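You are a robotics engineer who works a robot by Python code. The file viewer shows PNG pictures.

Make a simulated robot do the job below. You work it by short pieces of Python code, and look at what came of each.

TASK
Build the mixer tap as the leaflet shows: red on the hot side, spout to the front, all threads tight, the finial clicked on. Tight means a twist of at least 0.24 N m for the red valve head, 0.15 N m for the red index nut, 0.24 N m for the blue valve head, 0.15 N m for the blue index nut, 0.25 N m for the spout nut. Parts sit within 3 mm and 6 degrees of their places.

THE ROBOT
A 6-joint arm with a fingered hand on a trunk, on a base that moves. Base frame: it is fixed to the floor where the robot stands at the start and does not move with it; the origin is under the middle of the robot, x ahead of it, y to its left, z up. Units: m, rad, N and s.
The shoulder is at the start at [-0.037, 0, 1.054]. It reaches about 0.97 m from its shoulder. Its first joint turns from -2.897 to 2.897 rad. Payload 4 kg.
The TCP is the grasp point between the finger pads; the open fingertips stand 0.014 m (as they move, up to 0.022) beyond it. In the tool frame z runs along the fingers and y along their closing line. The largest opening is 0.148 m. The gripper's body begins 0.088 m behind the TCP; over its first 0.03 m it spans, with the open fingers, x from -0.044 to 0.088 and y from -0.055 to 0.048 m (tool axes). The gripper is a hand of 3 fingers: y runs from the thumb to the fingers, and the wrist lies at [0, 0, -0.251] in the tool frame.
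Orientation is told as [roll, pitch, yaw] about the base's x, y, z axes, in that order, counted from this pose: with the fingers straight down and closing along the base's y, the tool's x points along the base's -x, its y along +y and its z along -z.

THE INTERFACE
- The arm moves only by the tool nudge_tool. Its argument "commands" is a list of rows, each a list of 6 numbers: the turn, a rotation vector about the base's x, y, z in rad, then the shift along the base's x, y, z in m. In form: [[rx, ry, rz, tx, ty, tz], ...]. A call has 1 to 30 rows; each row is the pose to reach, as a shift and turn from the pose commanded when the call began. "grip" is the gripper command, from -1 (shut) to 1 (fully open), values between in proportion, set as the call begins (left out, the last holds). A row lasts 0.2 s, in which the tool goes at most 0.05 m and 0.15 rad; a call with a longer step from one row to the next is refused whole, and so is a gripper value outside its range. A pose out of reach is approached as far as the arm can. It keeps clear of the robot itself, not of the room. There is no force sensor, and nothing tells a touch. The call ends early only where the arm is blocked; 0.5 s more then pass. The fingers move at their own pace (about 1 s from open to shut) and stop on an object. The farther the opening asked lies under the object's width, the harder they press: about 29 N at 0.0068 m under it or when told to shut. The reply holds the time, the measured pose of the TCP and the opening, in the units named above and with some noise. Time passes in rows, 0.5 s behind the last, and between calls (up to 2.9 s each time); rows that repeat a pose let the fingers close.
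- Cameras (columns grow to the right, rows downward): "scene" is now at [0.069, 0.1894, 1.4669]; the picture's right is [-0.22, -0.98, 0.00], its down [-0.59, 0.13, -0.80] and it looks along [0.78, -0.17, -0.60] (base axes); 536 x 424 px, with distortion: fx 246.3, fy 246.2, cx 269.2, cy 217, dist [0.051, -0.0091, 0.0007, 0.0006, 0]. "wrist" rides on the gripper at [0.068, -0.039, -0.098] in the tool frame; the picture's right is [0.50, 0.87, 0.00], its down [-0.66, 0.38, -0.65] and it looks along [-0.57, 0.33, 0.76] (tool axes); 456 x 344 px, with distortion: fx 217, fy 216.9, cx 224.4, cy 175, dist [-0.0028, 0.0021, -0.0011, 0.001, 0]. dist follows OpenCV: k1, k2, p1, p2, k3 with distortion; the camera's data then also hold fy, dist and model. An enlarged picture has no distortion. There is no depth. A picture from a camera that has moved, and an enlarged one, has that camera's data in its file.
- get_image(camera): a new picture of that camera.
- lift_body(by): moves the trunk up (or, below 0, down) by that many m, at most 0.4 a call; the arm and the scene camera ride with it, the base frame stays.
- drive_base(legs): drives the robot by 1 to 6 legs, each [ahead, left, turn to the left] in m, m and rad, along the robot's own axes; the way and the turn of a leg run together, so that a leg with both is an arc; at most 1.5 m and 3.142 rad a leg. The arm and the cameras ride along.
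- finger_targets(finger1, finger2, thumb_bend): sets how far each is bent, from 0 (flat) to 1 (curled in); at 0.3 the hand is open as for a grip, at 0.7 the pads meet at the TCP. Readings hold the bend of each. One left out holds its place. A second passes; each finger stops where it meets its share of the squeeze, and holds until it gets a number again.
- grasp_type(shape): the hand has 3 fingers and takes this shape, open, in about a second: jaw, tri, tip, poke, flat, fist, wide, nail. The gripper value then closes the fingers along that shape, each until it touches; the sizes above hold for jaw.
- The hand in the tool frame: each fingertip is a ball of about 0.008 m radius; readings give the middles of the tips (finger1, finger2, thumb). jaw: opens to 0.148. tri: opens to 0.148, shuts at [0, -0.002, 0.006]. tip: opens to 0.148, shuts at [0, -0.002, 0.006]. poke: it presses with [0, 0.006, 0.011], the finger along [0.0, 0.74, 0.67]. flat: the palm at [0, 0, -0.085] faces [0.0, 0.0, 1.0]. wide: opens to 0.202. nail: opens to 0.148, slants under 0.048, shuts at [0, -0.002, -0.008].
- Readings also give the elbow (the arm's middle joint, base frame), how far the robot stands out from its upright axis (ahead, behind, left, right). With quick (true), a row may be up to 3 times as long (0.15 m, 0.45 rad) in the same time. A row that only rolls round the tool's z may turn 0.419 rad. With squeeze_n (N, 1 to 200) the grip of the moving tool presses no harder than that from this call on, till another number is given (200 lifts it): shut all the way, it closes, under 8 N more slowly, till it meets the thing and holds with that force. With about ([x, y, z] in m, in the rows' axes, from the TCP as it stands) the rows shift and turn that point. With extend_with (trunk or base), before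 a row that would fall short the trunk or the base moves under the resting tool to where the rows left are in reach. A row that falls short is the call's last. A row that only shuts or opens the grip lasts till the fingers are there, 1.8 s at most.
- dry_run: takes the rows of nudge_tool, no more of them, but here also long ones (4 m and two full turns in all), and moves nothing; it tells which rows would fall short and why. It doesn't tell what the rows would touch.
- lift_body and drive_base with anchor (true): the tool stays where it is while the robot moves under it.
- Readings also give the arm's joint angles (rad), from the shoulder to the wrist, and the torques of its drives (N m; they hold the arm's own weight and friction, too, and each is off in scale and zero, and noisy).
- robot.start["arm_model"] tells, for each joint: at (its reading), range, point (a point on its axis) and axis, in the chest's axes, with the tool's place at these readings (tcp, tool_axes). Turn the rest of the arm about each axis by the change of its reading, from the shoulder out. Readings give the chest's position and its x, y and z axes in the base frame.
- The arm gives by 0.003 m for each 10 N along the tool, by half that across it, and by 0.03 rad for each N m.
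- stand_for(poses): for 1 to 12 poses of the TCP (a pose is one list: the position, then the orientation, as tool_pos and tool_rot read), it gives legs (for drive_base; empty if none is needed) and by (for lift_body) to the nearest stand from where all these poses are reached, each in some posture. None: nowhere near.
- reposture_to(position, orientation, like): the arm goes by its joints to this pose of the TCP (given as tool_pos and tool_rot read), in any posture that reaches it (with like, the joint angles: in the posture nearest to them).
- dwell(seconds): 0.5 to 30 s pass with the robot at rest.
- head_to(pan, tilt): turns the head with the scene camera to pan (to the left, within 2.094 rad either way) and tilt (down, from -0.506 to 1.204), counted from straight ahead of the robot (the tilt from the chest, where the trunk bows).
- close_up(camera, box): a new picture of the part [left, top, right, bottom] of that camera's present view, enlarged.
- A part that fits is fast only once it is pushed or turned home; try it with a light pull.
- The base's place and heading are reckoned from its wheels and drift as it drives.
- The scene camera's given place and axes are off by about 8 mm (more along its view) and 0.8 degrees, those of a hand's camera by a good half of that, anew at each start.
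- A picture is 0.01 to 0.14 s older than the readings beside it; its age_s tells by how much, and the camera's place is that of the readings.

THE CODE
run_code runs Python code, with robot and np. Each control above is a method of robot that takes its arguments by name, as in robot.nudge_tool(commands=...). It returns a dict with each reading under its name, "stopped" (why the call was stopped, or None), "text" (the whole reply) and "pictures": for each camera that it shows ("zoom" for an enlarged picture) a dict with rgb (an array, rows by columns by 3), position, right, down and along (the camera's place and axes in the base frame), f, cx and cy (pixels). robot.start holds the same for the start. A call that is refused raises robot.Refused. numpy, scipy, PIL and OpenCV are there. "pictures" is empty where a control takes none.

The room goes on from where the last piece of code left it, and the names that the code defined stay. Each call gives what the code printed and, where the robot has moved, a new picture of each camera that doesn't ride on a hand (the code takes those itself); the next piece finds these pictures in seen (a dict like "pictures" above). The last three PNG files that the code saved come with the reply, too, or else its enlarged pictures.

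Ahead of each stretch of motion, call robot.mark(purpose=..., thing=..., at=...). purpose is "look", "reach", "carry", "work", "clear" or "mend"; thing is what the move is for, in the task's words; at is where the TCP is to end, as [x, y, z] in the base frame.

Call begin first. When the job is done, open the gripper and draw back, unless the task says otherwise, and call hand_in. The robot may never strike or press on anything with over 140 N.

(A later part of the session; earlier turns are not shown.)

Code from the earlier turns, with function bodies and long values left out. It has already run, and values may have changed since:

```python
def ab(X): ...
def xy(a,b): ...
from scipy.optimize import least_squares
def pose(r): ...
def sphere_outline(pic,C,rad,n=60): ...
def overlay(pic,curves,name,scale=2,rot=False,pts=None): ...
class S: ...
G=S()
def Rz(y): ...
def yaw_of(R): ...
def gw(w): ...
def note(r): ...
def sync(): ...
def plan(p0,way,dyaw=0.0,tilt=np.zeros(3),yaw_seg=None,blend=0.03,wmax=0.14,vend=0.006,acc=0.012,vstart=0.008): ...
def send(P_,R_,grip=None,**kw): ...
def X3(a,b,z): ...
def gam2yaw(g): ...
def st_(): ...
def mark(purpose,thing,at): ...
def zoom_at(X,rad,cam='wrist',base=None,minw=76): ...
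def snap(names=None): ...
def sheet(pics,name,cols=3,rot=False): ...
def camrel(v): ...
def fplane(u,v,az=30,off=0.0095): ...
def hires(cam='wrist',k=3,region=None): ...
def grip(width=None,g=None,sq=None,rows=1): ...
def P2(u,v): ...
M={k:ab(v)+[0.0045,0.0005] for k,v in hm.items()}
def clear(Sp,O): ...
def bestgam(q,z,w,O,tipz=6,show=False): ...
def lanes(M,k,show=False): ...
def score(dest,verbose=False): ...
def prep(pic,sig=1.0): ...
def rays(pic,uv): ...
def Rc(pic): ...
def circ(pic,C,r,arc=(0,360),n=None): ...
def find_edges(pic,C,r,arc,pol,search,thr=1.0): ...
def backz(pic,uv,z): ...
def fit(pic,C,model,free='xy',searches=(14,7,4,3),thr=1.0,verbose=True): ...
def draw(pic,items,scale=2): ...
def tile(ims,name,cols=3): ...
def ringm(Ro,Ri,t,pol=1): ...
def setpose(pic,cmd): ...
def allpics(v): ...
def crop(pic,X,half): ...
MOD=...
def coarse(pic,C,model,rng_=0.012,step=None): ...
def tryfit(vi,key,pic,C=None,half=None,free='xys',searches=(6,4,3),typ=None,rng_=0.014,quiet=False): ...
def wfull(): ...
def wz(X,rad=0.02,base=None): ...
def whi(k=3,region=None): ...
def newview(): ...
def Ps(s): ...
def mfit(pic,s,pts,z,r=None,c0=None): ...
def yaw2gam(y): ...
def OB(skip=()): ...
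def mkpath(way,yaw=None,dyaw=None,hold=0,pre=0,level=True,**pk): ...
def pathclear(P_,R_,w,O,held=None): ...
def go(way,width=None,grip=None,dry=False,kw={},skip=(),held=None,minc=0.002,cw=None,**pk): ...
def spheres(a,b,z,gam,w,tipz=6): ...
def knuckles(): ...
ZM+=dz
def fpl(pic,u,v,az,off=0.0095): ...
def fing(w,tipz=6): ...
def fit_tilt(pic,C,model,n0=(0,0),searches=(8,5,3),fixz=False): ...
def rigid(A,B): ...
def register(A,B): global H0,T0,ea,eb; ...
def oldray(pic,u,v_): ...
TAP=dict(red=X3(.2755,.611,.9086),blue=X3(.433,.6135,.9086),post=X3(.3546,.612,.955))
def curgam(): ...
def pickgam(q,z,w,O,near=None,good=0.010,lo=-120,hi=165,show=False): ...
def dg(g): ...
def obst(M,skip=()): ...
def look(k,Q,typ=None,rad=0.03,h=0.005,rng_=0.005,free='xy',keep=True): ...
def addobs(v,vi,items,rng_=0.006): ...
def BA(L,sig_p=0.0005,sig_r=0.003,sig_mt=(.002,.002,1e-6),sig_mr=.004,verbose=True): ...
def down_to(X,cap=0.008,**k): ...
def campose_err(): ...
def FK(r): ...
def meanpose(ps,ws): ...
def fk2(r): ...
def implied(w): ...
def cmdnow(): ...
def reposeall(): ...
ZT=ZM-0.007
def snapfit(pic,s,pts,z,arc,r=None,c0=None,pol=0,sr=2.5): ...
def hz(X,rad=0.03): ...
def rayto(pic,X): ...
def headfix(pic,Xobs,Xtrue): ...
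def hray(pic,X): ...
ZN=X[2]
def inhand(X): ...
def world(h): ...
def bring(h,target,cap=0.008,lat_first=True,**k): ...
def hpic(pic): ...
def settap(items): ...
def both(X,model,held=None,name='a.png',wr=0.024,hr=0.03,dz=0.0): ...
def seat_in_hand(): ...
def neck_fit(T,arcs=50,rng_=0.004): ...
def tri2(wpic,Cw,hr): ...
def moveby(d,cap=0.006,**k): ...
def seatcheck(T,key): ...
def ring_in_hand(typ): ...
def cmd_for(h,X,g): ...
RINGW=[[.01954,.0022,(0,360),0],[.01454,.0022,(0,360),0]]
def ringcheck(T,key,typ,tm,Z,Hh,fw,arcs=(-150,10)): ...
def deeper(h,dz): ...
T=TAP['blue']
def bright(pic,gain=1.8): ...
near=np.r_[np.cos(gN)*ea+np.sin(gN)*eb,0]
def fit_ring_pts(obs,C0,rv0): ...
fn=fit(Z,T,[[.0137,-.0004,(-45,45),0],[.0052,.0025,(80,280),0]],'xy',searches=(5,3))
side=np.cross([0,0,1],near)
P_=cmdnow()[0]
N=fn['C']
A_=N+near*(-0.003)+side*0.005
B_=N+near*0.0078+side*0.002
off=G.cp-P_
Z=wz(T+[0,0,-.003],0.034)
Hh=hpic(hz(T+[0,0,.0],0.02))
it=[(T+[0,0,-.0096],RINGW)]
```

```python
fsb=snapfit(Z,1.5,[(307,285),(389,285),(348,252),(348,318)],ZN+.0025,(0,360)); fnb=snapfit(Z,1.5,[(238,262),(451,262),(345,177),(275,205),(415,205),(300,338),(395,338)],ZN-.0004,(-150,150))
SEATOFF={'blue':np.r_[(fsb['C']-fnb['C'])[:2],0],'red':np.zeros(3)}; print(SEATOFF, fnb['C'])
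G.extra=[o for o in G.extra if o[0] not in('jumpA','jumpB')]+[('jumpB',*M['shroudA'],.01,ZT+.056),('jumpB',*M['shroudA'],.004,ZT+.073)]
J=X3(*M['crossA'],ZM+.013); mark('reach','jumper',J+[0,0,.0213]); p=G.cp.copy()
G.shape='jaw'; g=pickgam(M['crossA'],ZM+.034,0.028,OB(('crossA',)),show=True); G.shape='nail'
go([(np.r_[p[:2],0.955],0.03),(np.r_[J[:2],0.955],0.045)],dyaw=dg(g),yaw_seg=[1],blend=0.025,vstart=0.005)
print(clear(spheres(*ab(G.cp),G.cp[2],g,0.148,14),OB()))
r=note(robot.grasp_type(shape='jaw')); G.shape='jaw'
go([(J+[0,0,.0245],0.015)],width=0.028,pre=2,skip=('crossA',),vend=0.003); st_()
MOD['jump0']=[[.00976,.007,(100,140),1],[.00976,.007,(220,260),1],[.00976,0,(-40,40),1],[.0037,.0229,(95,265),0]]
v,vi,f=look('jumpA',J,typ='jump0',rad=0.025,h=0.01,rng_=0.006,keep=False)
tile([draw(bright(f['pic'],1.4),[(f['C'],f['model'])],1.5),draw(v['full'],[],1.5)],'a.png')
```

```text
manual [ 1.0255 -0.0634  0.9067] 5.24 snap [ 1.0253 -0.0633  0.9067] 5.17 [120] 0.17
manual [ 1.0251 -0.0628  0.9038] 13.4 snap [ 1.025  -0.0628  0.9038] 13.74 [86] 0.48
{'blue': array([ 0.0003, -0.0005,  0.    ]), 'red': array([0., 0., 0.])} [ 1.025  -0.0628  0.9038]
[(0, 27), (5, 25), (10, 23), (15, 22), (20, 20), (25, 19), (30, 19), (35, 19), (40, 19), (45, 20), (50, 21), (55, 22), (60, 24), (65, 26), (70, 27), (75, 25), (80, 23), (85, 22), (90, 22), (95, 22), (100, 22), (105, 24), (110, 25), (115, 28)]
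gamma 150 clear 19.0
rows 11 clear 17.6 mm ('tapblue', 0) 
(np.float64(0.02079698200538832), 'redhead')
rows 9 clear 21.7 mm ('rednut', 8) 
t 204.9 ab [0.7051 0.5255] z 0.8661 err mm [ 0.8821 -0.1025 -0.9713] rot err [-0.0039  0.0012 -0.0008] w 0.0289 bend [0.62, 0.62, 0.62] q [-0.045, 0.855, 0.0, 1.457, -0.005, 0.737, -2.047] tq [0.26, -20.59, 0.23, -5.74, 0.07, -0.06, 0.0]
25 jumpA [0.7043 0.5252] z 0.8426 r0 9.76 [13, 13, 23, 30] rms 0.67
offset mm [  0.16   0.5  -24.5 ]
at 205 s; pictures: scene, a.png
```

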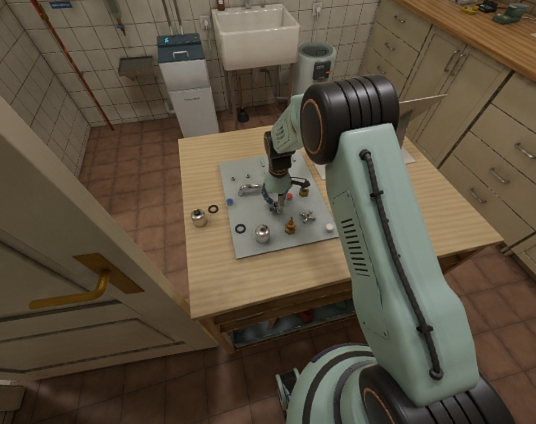

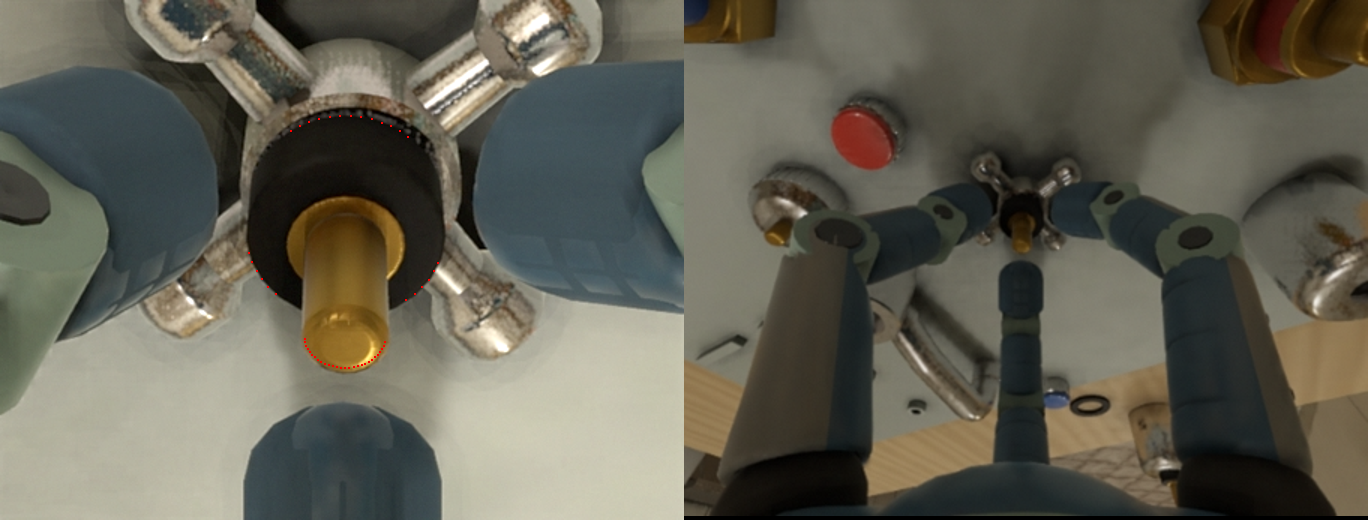

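```python
J=f['C']; bring([0,0,0],J+[0,0,.0217],skip=('crossA',))
T=TAP['blue']+SEATOFF['blue']*0.5+[0,0,.0025]; mark('carry','jumper',T+[0,0,.022])
grip(g=-1,sq=8); st_(); hjz=cmdnow()[0][2]-J[2]; print(hjz)
p=G.cp.copy()
go([(p+[0,0,.012],0.008),(np.r_[p[:2],0.96],0.03),(np.r_[T[:2],0.96],0.04),(T+[0,0,hjz+.013],0.010)],blend=0.018,vstart=0.004,vend=0.002,skip=('crossA',),held=(.01,.028)); st_()
Z=wz(T+[0,0,.012],0.027); Hh=hpic(hz(T+[0,0,.012],0.02)); tile([draw(bright(Z,1.4),[],1.5),draw(bright(Hh,1.3),[],1.25)],'a.png')
```

```text
move by [-0.19  0.01 -2.72]
rows 1 clear 19.2 mm ('rednut', 0) 
t 207.3 ab [0.7051 0.5246] z 0.8656 err mm [ 0.2695 -0.512   1.2454] rot err [-0.0039  0.0012 -0.0008] w 0.0049 bend [0.69, 0.68, 0.68] q [-0.045, 0.86, 0.0, 1.454, -0.003, 0.735, -2.049] tq [0.53, -20.38, 0.26, -5.82, -0.05, -0.11, 0.0]
0.0229475727861288
rows 14 clear 10.4 mm ('tapblue', 13) 
t 210.6 ab [0.4323 0.6096] z 0.9417 err mm [ 0.9547 -0.953  -0.9555] rot err [-0.0039  0.0012 -0.0008] w 0.0049 bend [0.69, 0.68, 0.68] q [0.457, 0.675, 0.0, 1.585, 0.059, 0.799, -2.592] tq [1.34, -19.03, 0.34, -5.9, -0.03, -0.08, -0.02]
at 211 s; pictures: scene, a.png
```

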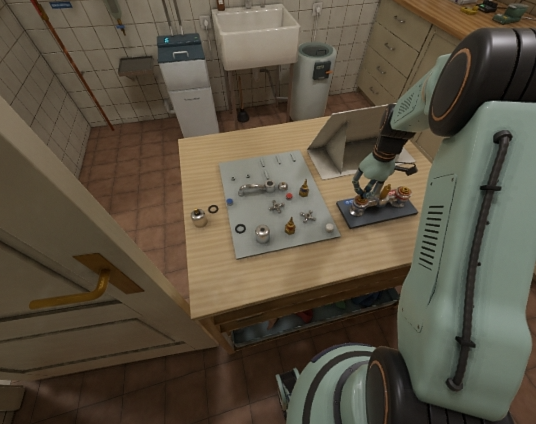

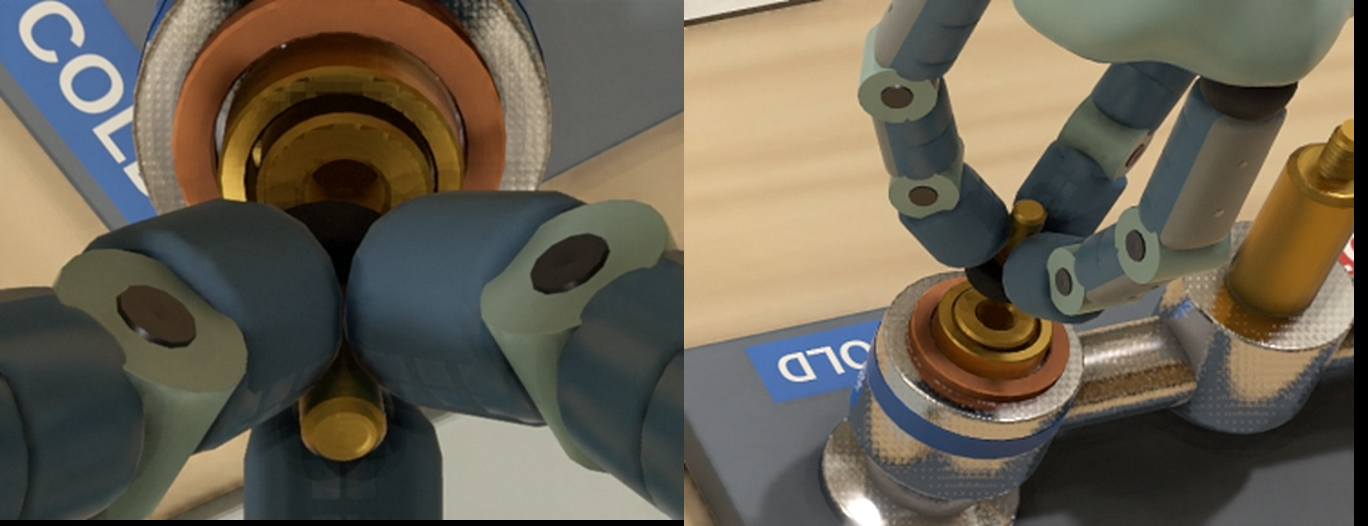

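```python
def c2(obs,C0,snap=2.5):
    """level circles seen in several pictures. obs: (pic,scale,pts,r,h,arc). returns centre (xyz)"""
    C0=np.array(C0,float); E=[np.array([Ps(s)(*p) for p in pts]) for pic,s,pts,r,h,arc in obs]
    def solve(E,C0,loss):
        def res(x):
            C=C0+x; return np.concatenate([(np.linalg.norm(backz(o[0],e,C[2]+o[4])[:,:2]-C[:2],axis=1)-o[3])*1e3/np.sqrt(max(1,len(e)/5)) for o,e in zip(obs,E) if len(e)]+[x*20])
        s=least_squares(res,np.zeros(3),x_scale=1e-3,loss=loss,f_scale=0.08); return C0+s.x,np.abs(s.fun[:-3]).max()
    C,e=solve(E,C0,'linear'); Cm=C
    if snap:
        E2=[find_edges(o[0],C+[0,0,o[4]],o[3],o[5],0,snap) if o[5] else e_ for o,e_ in zip(obs,E)]; C,_=solve(E2,C,'cauchy')
    print('manual',Cm,'res %.2f'%e,'snap',C); return C
o=684
def hp(pts): return [(u-o,v_) for u,v_ in pts]
Xs=c2([(Z,1.5,[(301,425),(386,425),(343,461)],.0039,0,(90,270)),(Hh,1.25,hp([(1012,210),(1047,213),(1029,199)]),.0039,0,(90,270))],T+[0,0,.035])
Xd=c2([(Z,1.5,[(335,201),(290,208),(378,211)],.00976,0,(-28,28)),(Hh,1.25,hp([(966,275),(975,290),(1000,301)]),.00976,0,(-80,-10))],T+[0,0,.012])
Xh=c2([(Z,1.5,[(345,159),(303,196),(390,196)],.0052,0,(-90,90)),(Hh,1.25,hp([(977,315),(1017,320),(997,334),(985,304)]),.0052,0,(-120,100))],T)
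print('disc-hole',(Xd-Xh)*1e3,'stem-disc',(Xs-Xd)*1e3)
it=[(Xs,[[.0039,0,(0,360),0]]),(Xd,[[.00976,0,(0,360),0]]),(Xh,[[.0052,0,(0,360),0]])]
tile([draw(bright(Z,1.4),it,1.5),draw(bright(Hh,1.3),it,1.25)],'a.png')
```

```text
manual [ 1.0246 -0.0676  0.9427] res 1.10 snap [ 1.0242 -0.0679  0.9427]
manual [ 1.0228 -0.066   0.9185] res 0.95 snap [ 1.0231 -0.0659  0.9185]
manual [ 1.0252 -0.0643  0.9052] res 0.75 snap [ 1.0252 -0.064   0.9057]
disc-hole [-2.0841 -1.9382 12.8189] stem-disc [ 1.0559 -2.0006 24.2072]
at 211 s; pictures: a.png
```

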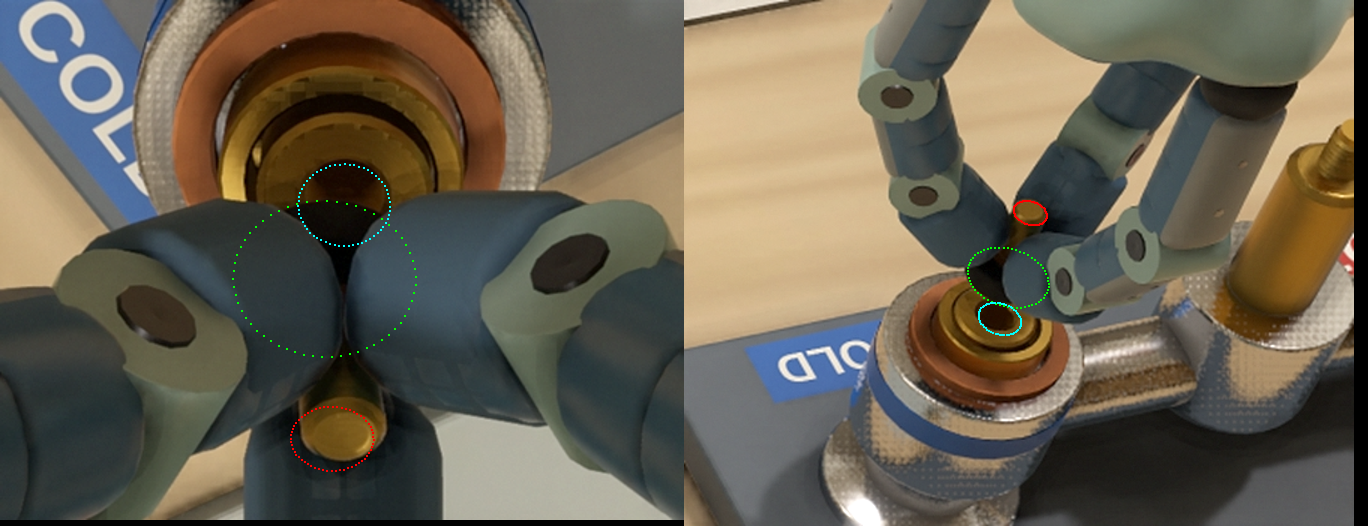

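```python
def align(Hh,Xobs,Xtrue):
    Rm=headfix(Hh,Xobs,Xtrue); o=dict(Hh)
    for k in('right','down','along'): o[k]=Rm@Hh[k]
    return o
fw_=snapfit(Z,1.5,[(345,159),(303,196),(390,196)],T[2],(-90,90),r=.0052,c0=T); fh_=snapfit(Hh,1.25,hp([(977,315),(1017,320),(997,334),(985,304)]),T[2],(-120,100),r=.0052,c0=T)
Xh=fw_['C']; Ha=align(Hh,fh_['C'],Xh)
Xs=c2([(Z,1.5,[(301,425),(386,425),(343,461)],.0039,0,(90,270)),(Ha,1.25,hp([(1012,210),(1047,213),(1029,199)]),.0039,0,(90,270))],T+[0,0,.035])
Xd=c2([(Z,1.5,[(335,201),(290,208),(378,211)],.00976,0,(-28,28)),(Ha,1.25,hp([(966,275),(975,290),(1000,301)]),.00976,0,(-80,-10))],T+[0,0,.012])
print('disc-hole',(Xd-Xh)*1e3,'stem-disc',(Xs-Xd)*1e3)
it=[(Xs,[[.0039,0,(0,360),0]]),(Xd,[[.00976,0,(0,360),0]]),(Xh,[[.0052,0,(0,360),0]])]
tile([draw(bright(Z,1.4),it,1.5),draw(bright(Ha,1.3),it,1.25)],'a.png')
```

```text
manual [ 1.0255 -0.0629  0.9067] 5.2 snap [ 1.0255 -0.0628  0.9067] 5.2 [50] 0.49
manual [ 1.0263 -0.0649  0.9067] 5.2 snap [ 1.025  -0.0653  0.9067] 5.2 [73] 0.19
manual [ 1.0252 -0.0659  0.9438] res 0.31 snap [ 1.0251 -0.066   0.9436]
manual [ 1.0239 -0.0649  0.9202] res 0.30 snap [ 1.0239 -0.0649  0.9202]
disc-hole [-1.527  -2.1106 13.4967] stem-disc [ 1.1294 -1.0918 23.389 ]
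at 211 s; pictures: a.png
```

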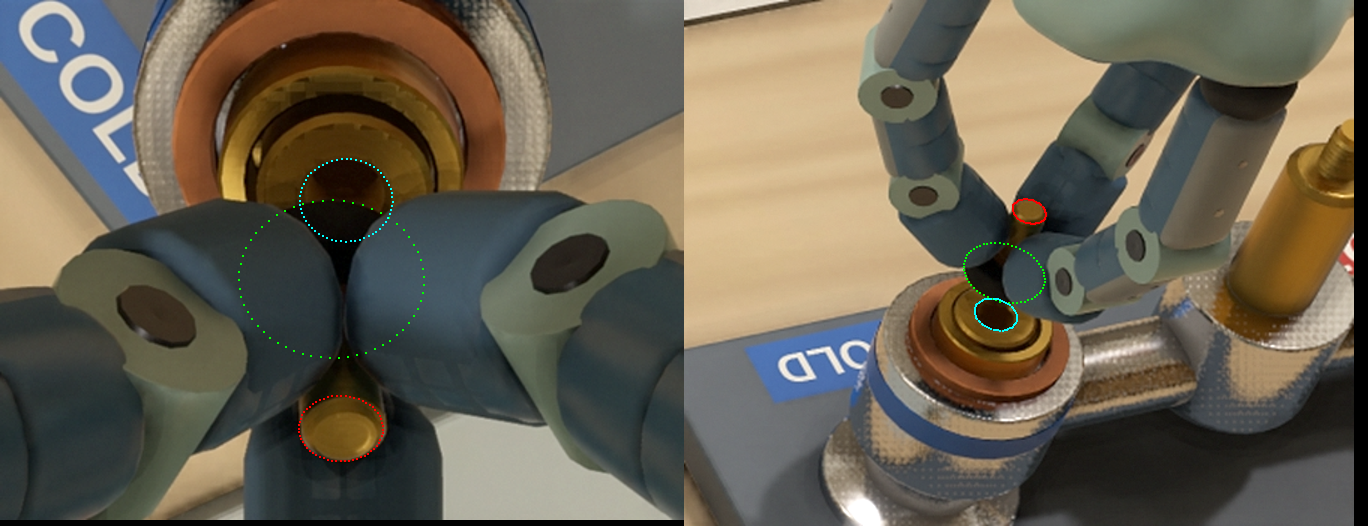

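```python
d=np.array([.0016,.0020,-.0130]); go([(G.cp+d*[1,1,.3],0.004),(G.cp+d,0.003)],vend=0.002,vstart=0.003,blend=0.001,minc=-1); st_()
Z=wz(T+[0,0,.008],0.027); Hh=hpic(hz(T+[0,0,.008],0.02)); tile([draw(bright(Z,1.4),[],1.5),draw(bright(Hh,1.3),[],1.25)],'a.png')
```

```text
rows 5 clear 8.4 mm ('tapblue', 4) 
t 211.8 ab [0.431  0.6128] z 0.931 err mm [ 1.4547 -0.253   1.3445] rot err [-0.0039  0.0012 -0.0008] w 0.0049 bend [0.69, 0.68, 0.68] q [0.461, 0.693, 0.0, 1.592, 0.061, 0.775, -2.597] tq [1.13, -19.47, 0.23, -5.51, 0.06, -0.07, -0.03]
at 212 s; pictures: scene, a.png
```

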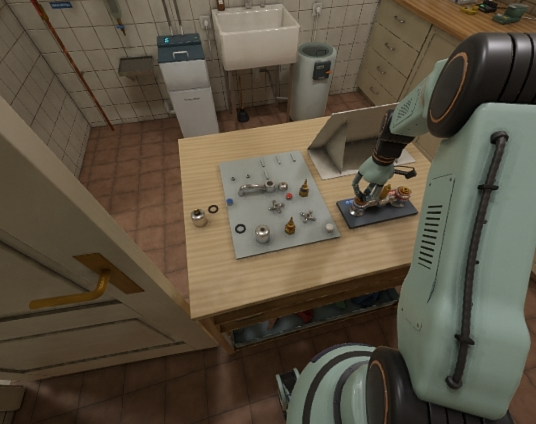

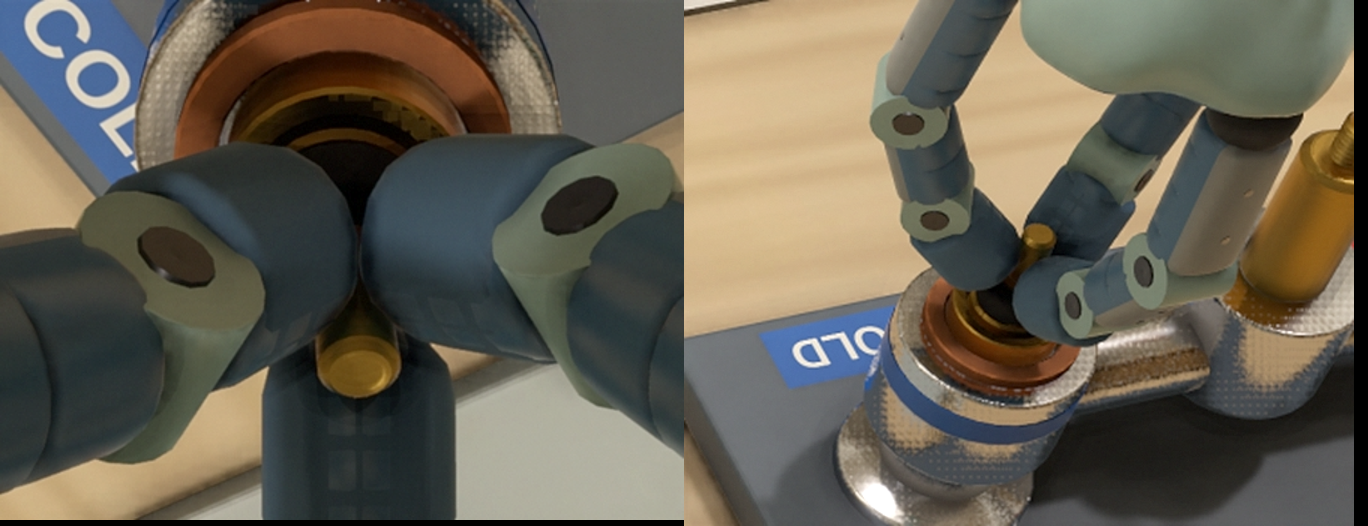

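```python
send([G.cp+[0,0,-.0008]]*2,[G.cR]*2); 
grip(width=0.028); st_()
Z=wz(T+[0,0,.008],0.027); Hh=hpic(hz(T+[0,0,.008],0.02))
f=fit(Z,T,MOD['jump0'],'xy',searches=(5,3)); fn=fit(Z,TAP['blue'],[[.0137,-.0004,(-80,80),0],[.0109,0,(-40,40),0]],'xy',searches=(5,3)); print((f['C']-fn['C'])*1e3)
tile([draw(bright(Z,1.4),[(f['C'],f['model']),(fn['C'],fn['model'])],1.5),draw(bright(Hh,1.3),[],1.25)],'a.png')
```

```text
t 213.3 ab [0.4303 0.6112] z 0.9296 err mm [-0.2453 -0.353   0.7445] rot err [-0.0029  0.0029 -0.0008] w 0.0287 bend [0.62, 0.62, 0.62] q [0.463, 0.695, 0.0, 1.592, 0.061, 0.773, -2.599] tq [1.32, -19.12, 0.18, -5.92, 0.01, 0.0, 0.0]
C [ 1.0243 -0.063   0.9067] r [9.76, 9.76, 9.76, 3.7] n [4, 4, 0, 56] rms 0.47
C [ 1.0253 -0.0631  0.9042] r [13.7, 10.9] n [31, 14] rms 0.7
[-0.9092  0.1767  2.5   ]
at 213 s; pictures: scene, a.png
```

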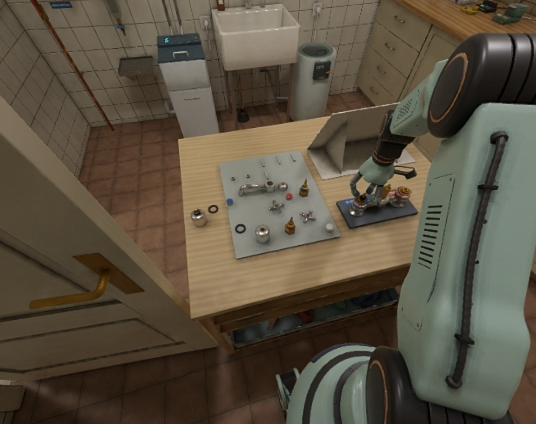

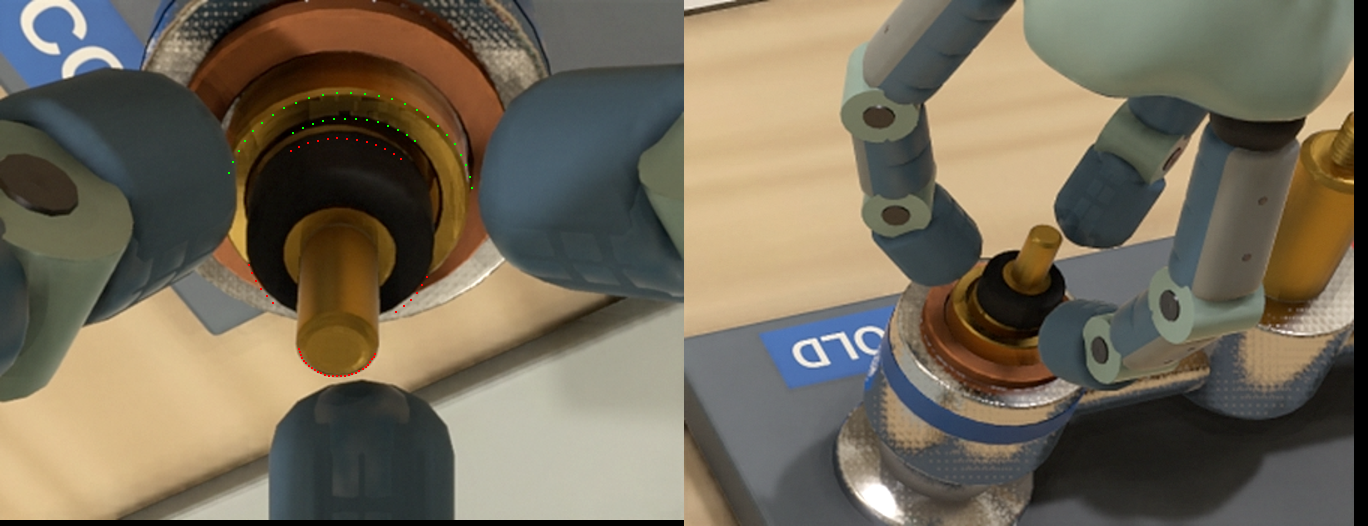

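```python
JT=[('blue',.01,ZN+.010),('blue',.004,ZN+.027)]; settap(JT)
G.extra=[o for o in G.extra if o[0]!='jumpB']
J=X3(*M['shroudA'],0.8712); mark('reach','jumper',J+[0,0,.0217]); p=G.cp.copy()
go([(np.r_[p[:2],0.965],0.025),(np.r_[J[:2],0.955],0.045),(J+[0,0,.027],0.015)],dyaw=dg(130),yaw_seg=[1],blend=0.02,vstart=0.005,vend=0.003,skip=('shroudA',)); st_()
v,vi,f=look('jumpB',J,typ='jump0',rad=0.03,h=0.006,rng_=0.006,keep=False)
tile([draw(bright(f['pic'],1.4),[(f['C'],f['model'])],1.5),draw(bright(hpic(hz(J,0.03)),1.2),[],1.25)],'a.png')
```

```text
rows 19 clear 5.7 mm ('tapblue', 0) 
t 217.6 ab [0.9833 0.5111] z 0.8987 err mm [-0.7796 -1.4415  0.5   ] rot err [ 0.0027 -0.0017 -0.0018] w 0.0286 bend [0.62, 0.62, 0.62] q [-0.473, 1.052, 0.0, 0.949, -0.045, 1.065, -1.251] tq [-0.83, -23.64, -0.22, -6.37, 0.05, 0.01, -0.03]
26 jumpB [0.9809 0.5157] z 0.8712 r0 9.76 [13, 13, 3, 32] rms 0.55
offset mm [  2.07   2.83 -27.  ]
at 218 s; pictures: scene, a.png
```

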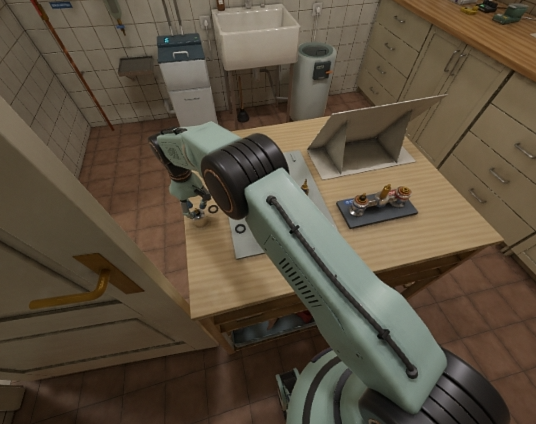

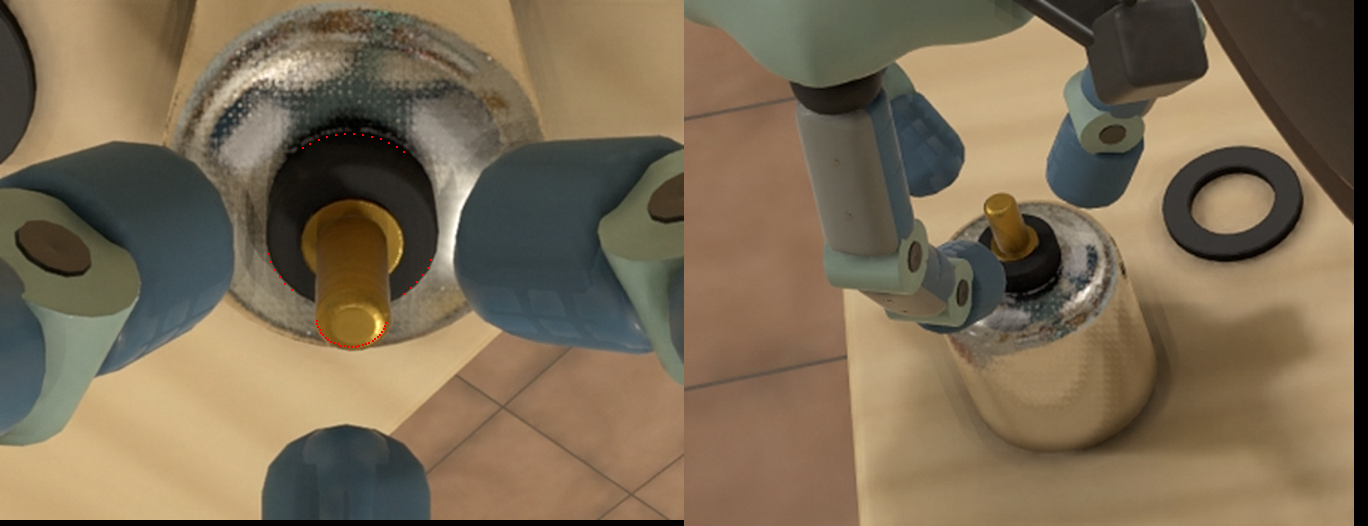

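```python
m=[[.00976,.007,(85,140),1],[.00976,.007,(220,275),1],[.00976,0.0,(45,80),1],[.00976,0.0,(-80,-45),1],[.0058,.0075,(-110,110),[1,.5,-1]]]
f2=fit(f['pic'],f['C'],m[:4],'xyz',searches=(4,3))
fa=fit(G.views[25]['z']['jumpA'],X3(.7043,.5252,ZM+.013),m[:4],'xyz',searches=(4,3)); print(fa['C'][2]-ZM)
Zo=wz(X3(*M['oringA'],ZT),0.03); fo=tryfit(vi,'oringA',Zo,X3(*M['oringA'],ZT),free='xyz'); 
tile([draw(bright(f['pic'],1.4),[(f2['C'],f2['model'])],1.5),draw(Zo,[(fo['C'],fo['model'])],1.5)],'a.png')
```

```text
C [ 1.2101 -0.5884  0.8729] r [9.76, 9.76, 9.76, 9.76] n [18, 18, 9, 11] rms 0.18
C [ 1.0838 -0.3417  0.8441] r [9.76, 9.76, 9.76, 9.76] n [18, 18, 11, 9] rms 0.41
0.014551438945731188
26 oringA [0.9317 0.4701] z 0.8210 r0 18.76 [53, 53, 43, 43] rms 0.22
at 218 s; pictures: a.png
```

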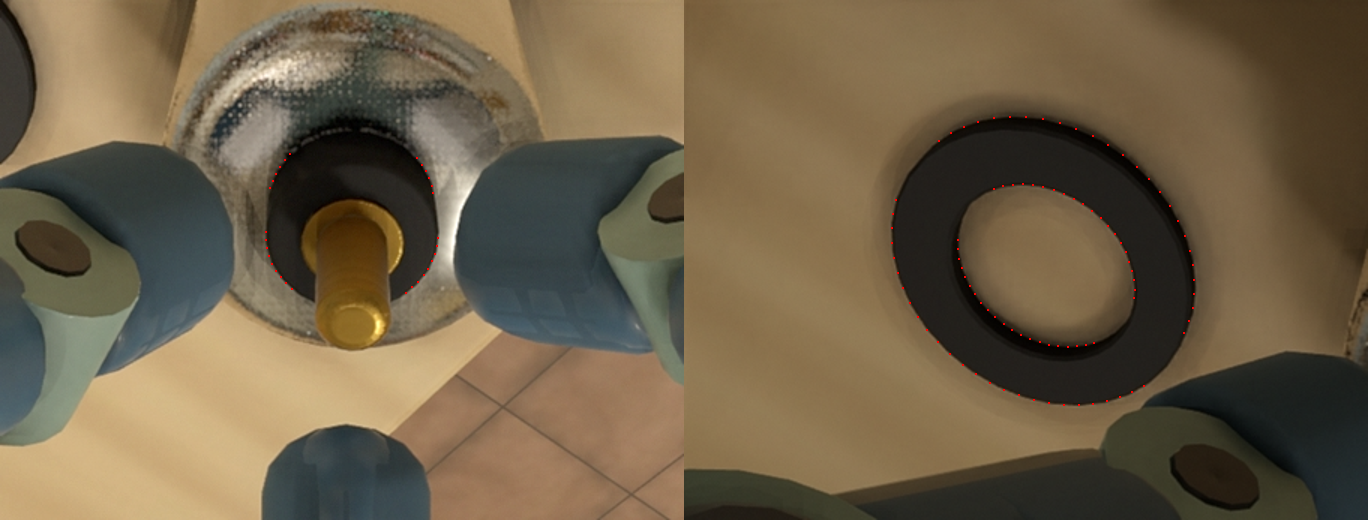

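```python
ZT=0.8213; M['oringA']=ab(fo['C']); J=f['C']; M['shroudA']=ab(J)
bring([0,0,0],J+[0,0,.0217],skip=('shroudA',))
T=TAP['red']+[0,0,.0025]; mark('carry','jumper',T+[0,0,.022])
grip(g=-1,sq=8); st_(); hjz=cmdnow()[0][2]-J[2]; print(hjz)
p=G.cp.copy()
go([(p+[0,0,.012],0.008),(np.r_[p[:2],0.995],0.03),(np.r_[T[:2],0.995],0.045),(T+[0,0,hjz+.013],0.012)],blend=0.03,vstart=0.004,vend=0.002,skip=('shroudA',),held=(.01,.028)); st_()
Z=wz(T+[0,0,.012],0.027); Hh=hpic(hz(T+[0,0,.012],0.02)); tile([draw(bright(Z,1.4),[],1.5),draw(bright(Hh,1.3),[],1.25)],'a.png')
```

```text
move by [ 2.36  4.6  -5.38]
rows 2 clear 58.1 mm ('oringA', 1) 
t 219.9 ab [0.9806 0.5147] z 0.8929 err mm [-1.3406 -1.9374  0.0792] rot err [ 0.0027 -0.0017 -0.0018] w 0.0033 bend [0.68, 0.69, 0.68] q [-0.471, 1.04, 0.0, 0.988, -0.047, 1.038, -1.251] tq [-0.87, -23.12, 0.07, -6.64, 0.04, 0.05, 0.01]
0.02206553547271839
rows 25 clear 9.6 mm ('tapred', 24) 
t 225.3 ab [0.2724 0.6069] z 0.9422 err mm [ 1.1    -0.6     0.4265] rot err [-0.0014  0.0002 -0.0028] w 0.0029 bend [0.69, 0.69, 0.69] q [0.679, 0.909, 0.0, 1.127, 0.065, 1.037, -2.456] tq [1.48, -22.79, -0.05, -6.46, 0.01, -0.04, -0.05]
at 225 s; pictures: scene, a.png
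```

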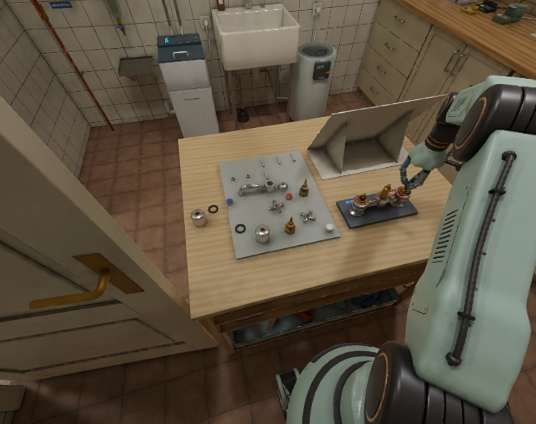

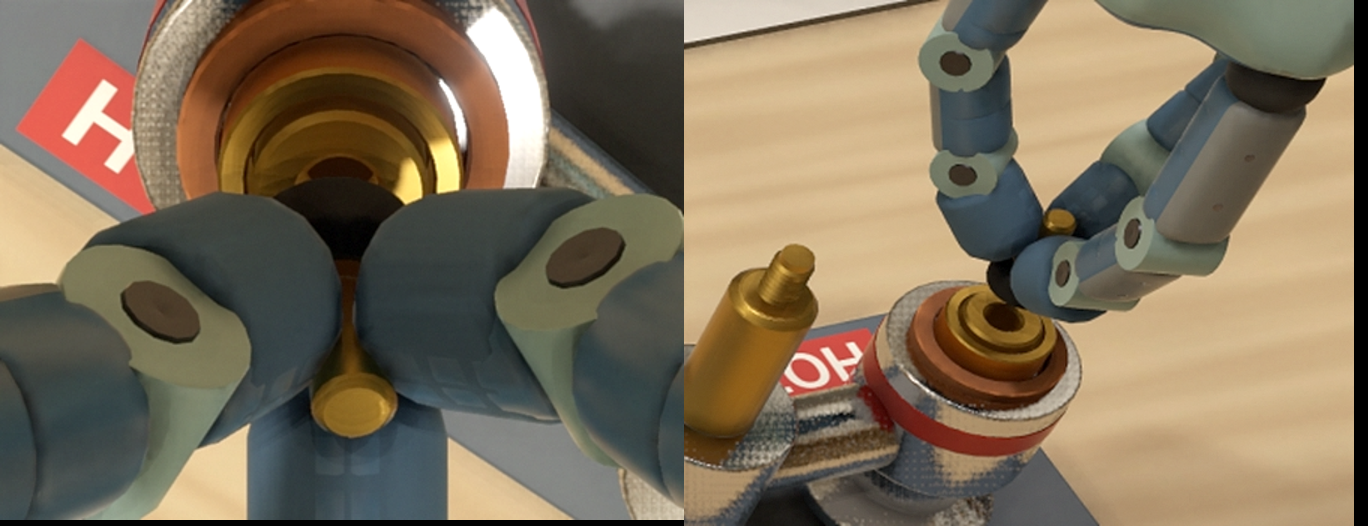

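```python
fw_=snapfit(Z,1.5,[(338,123),(262,165),(415,168),(295,135),(382,135)],T[2],(-70,70),r=.0091,c0=T); fw2=snapfit(Z,1.5,[(338,156),(303,176),(374,178)],T[2],(-55,55),r=.0052,c0=T)
fh_=snapfit(Hh,1.25,hp([(984,313),(1024,321),(1004,333),(992,302)]),T[2],(-120,100),r=.0052,c0=T)
Xh=fw2['C']; Ha=align(Hh,fh_['C'],Xh)
Xs=c2([(Z,1.5,[(311,405),(397,405),(354,438)],.0039,0,(90,270)),(Ha,1.25,hp([(1042,220),(1076,222),(1059,208)]),.0039,0,(90,270))],T+[0,0,.035])
Xd=c2([(Z,1.5,[(340,177),(280,193),(400,198)],.00976,0,(-38,38)),(Ha,1.25,hp([(987,275),(993,292),(1012,305)]),.00976,0,(-80,-20))],T+[0,0,.012])
print('disc-hole',(Xd-Xh)*1e3,'stem-disc',(Xs-Xd)*1e3)
it=[(Xs,[[.0039,0,(0,360),0]]),(Xd,[[.00976,0,(0,360),0]]),(Xh,[[.0052,0,(0,360),0]])]
tile([draw(bright(Z,1.4),it,1.5),draw(bright(Ha,1.3),it,1.25)],'a.png')
```

```text
manual [0.9448 0.0758 0.9067] 9.1 snap [0.9451 0.076  0.9067] 9.1 [45] 0.32
manual [0.9446 0.0755 0.9067] 5.2 snap [0.9448 0.0756 0.9067] 5.2 [32] 0.59
manual [0.9459 0.0746 0.9067] 5.2 snap [0.9456 0.0746 0.9067] 5.2 [73] 0.13
manual [0.9456 0.0737 0.9432] res 0.54 snap [0.9456 0.0739 0.9432]
manual [0.9448 0.0757 0.9196] res 0.23 snap [0.9447 0.0756 0.9195]
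disc-hole [-0.0587 -0.0226 12.7652] stem-disc [ 0.8678 -1.7156 23.7365]
at 225 s; pictures: a.png
```

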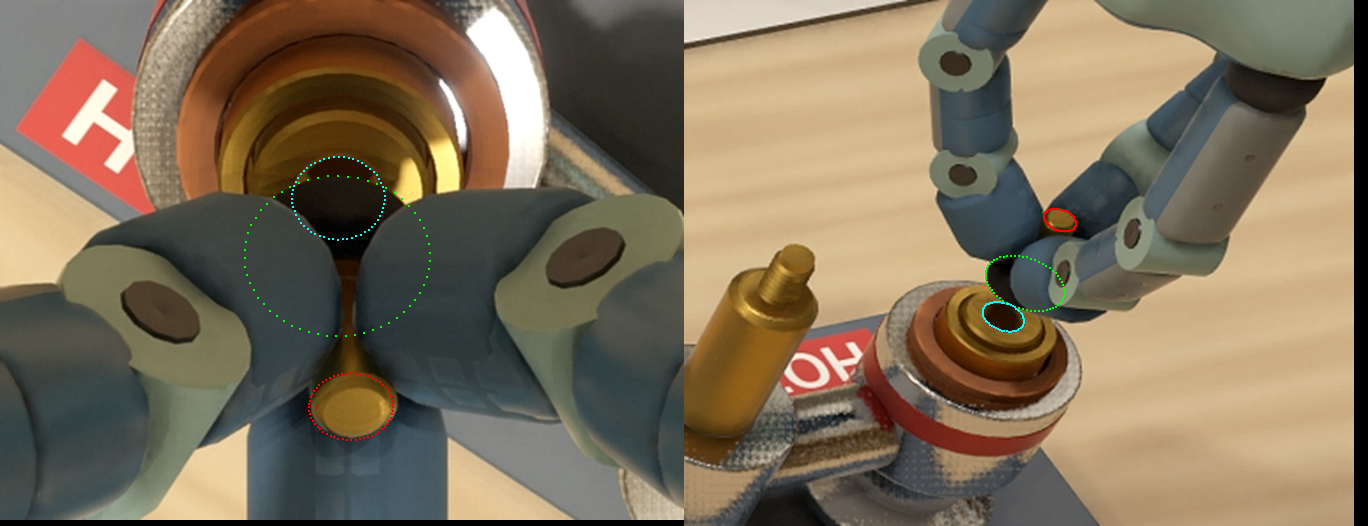

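```python
d=np.array([0.0002,-0.0003,-0.0128])
r=go([(G.cp+d*[1,1,.3],0.004),(G.cp+d,0.003)],vend=.002,vstart=.003,blend=.001,minc=-1)
st_()
T=TAP['red']+[0,0,0.008]
Z=wz(T,0.027); Hh=hpic(hz(T,0.02)); tile([draw(bright(Z,1.4),[],1.5),draw(bright(Hh,1.3),[],1.25)],'a.png')
```

```text
rows 4 clear 7.8 mm ('tapred', 3) 
t 226.4 ab [0.2725 0.6071] z 0.9305 err mm [ 1.1    -0.3     1.5265] rot err [-0.0014  0.0002 -0.0028] w 0.0029 bend [0.69, 0.69, 0.69] q [0.677, 0.925, 0.0, 1.134, 0.066, 1.014, -2.457] tq [1.14, -21.89, 0.07, -6.31, 0.08, 0.09, -0.02]
at 226 s; pictures: scene, a.png
```

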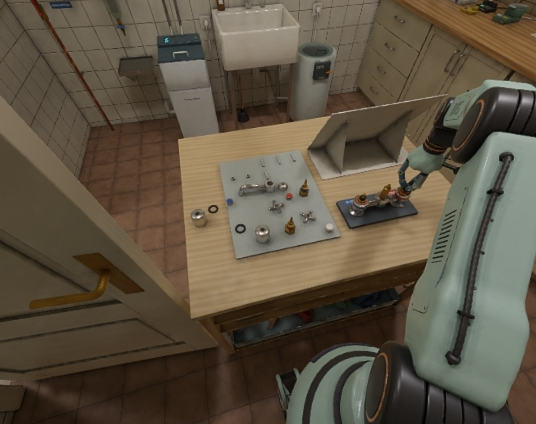

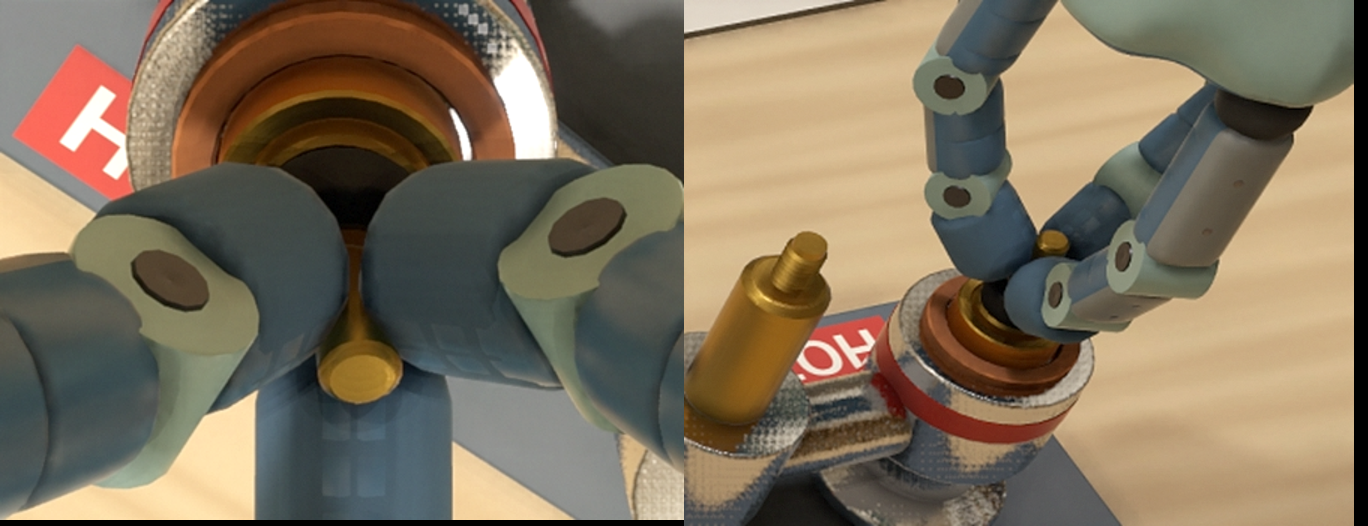

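```python
mark('clear','jumper',G.cp)
r=grip(width=0.028)
st_()
T=TAP['red']+[0,0,0.008]
Z=wz(T,0.027); Hh=hpic(hz(T,0.02)); tile([draw(bright(Z,1.4),[],1.5),draw(bright(Hh,1.3),[],1.25)],'a.png')
import inspect
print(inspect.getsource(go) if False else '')
print(M)
print(JT)
```

```text
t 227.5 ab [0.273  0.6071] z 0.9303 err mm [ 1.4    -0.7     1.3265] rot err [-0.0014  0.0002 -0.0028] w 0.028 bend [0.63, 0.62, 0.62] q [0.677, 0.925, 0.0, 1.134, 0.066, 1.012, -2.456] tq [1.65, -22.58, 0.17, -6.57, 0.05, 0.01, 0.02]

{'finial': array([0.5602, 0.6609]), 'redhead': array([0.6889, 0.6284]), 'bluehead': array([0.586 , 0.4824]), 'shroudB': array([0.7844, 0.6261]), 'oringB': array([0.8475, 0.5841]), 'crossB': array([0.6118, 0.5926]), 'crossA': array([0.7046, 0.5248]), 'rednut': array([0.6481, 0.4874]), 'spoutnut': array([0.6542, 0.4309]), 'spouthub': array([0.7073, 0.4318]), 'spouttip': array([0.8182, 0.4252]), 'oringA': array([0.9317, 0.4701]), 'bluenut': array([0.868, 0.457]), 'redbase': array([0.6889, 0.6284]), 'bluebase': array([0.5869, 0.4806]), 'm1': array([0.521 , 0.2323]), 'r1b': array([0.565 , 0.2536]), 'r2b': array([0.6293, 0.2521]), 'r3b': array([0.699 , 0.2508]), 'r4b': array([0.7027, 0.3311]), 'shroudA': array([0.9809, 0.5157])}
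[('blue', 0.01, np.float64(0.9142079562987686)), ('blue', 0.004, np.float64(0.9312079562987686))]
at 228 s; pictures: scene, a.png
```

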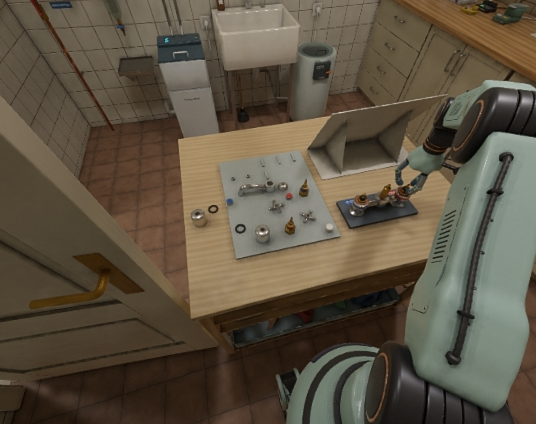

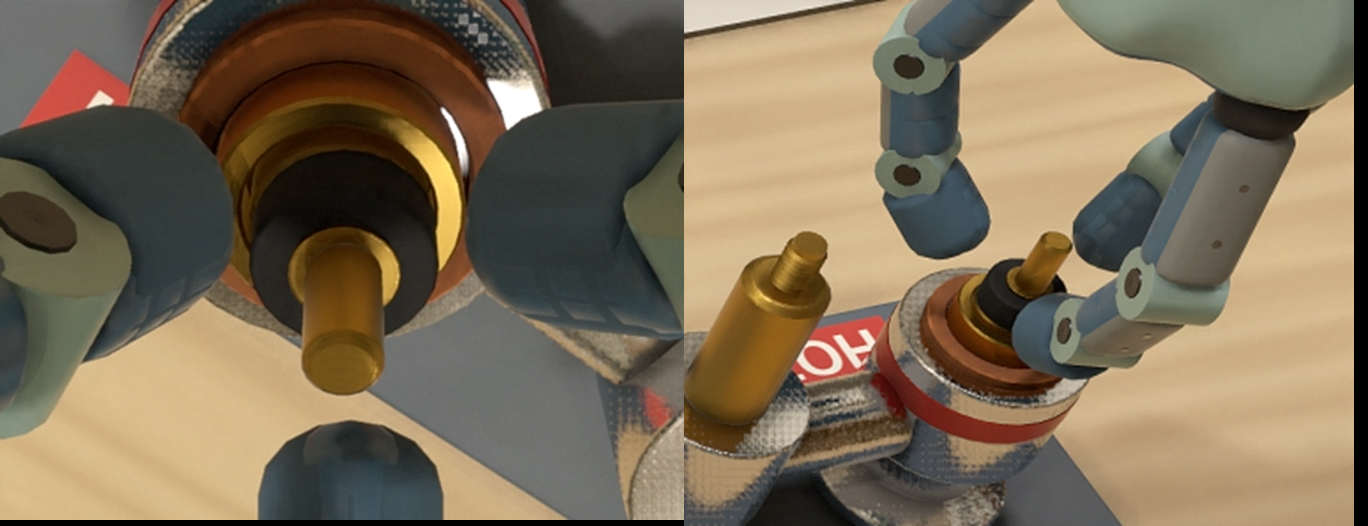

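```python
settap(JT+[('red',.01,ZN+.010),('red',.004,ZN+.027)])
import os
print(os.getcwd(), sorted(os.listdir('.')))
H1=hpic(hz(X3(*M['redhead'],ZM+0.038),0.035)); H2=hpic(hz(X3(*M['bluehead'],ZM+0.038),0.035))
tile([draw(bright(H1,1.3),[],1.25),draw(bright(H2,1.3),[],1.25)],'a.png')
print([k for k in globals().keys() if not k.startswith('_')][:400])
```

```text
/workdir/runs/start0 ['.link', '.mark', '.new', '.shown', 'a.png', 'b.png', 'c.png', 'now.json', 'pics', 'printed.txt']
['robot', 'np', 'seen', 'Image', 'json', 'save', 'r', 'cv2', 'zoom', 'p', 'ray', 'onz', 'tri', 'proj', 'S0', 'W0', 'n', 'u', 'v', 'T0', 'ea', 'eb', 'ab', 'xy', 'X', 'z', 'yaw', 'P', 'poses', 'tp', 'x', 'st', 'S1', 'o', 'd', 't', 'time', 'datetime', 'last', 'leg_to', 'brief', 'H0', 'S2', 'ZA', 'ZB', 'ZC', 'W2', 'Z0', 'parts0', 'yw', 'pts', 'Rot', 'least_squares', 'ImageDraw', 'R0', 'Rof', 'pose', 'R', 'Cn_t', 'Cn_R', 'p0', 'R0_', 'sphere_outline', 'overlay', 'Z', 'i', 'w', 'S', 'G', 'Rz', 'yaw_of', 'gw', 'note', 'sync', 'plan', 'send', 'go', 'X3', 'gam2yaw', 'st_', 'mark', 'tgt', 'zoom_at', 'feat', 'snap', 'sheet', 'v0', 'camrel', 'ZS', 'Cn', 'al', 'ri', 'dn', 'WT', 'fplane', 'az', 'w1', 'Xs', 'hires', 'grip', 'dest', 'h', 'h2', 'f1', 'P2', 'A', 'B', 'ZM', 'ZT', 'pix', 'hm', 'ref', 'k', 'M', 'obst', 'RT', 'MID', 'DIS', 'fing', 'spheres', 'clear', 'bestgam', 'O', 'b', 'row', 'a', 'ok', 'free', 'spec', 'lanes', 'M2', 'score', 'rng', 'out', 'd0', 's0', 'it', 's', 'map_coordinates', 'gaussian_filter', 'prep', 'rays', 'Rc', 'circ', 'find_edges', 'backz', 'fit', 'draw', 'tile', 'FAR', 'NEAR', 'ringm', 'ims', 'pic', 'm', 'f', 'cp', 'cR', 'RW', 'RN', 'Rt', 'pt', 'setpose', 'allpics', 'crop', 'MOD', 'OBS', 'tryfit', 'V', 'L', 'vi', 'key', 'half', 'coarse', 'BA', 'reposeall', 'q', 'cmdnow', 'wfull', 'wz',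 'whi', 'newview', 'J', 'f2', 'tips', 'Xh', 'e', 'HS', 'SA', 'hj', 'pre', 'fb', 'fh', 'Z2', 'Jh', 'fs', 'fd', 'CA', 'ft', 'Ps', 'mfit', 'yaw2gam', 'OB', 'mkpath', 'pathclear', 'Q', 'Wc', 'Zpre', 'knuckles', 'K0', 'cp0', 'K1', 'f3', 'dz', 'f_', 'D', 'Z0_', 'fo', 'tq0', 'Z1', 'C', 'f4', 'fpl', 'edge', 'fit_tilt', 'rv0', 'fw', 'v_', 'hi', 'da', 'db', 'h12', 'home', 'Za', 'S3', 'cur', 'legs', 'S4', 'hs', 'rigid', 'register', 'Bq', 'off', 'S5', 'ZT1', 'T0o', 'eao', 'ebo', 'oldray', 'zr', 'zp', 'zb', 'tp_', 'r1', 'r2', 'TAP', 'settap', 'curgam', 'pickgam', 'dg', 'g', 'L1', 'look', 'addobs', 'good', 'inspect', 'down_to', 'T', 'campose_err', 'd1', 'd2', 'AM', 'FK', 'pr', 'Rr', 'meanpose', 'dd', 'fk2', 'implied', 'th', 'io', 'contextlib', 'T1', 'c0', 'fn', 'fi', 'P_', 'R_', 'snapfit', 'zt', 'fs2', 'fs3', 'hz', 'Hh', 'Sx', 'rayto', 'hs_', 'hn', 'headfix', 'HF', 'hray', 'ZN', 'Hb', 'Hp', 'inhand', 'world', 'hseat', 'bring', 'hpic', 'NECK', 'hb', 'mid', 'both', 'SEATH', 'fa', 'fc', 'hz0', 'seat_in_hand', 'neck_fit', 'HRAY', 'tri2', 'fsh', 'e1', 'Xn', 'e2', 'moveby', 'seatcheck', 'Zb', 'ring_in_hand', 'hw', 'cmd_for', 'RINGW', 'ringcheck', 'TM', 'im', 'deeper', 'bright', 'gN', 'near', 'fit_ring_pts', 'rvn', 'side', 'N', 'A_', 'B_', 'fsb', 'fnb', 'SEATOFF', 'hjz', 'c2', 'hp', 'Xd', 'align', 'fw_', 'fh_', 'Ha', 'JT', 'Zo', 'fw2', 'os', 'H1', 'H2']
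at 228 s; pictures: a.png
```

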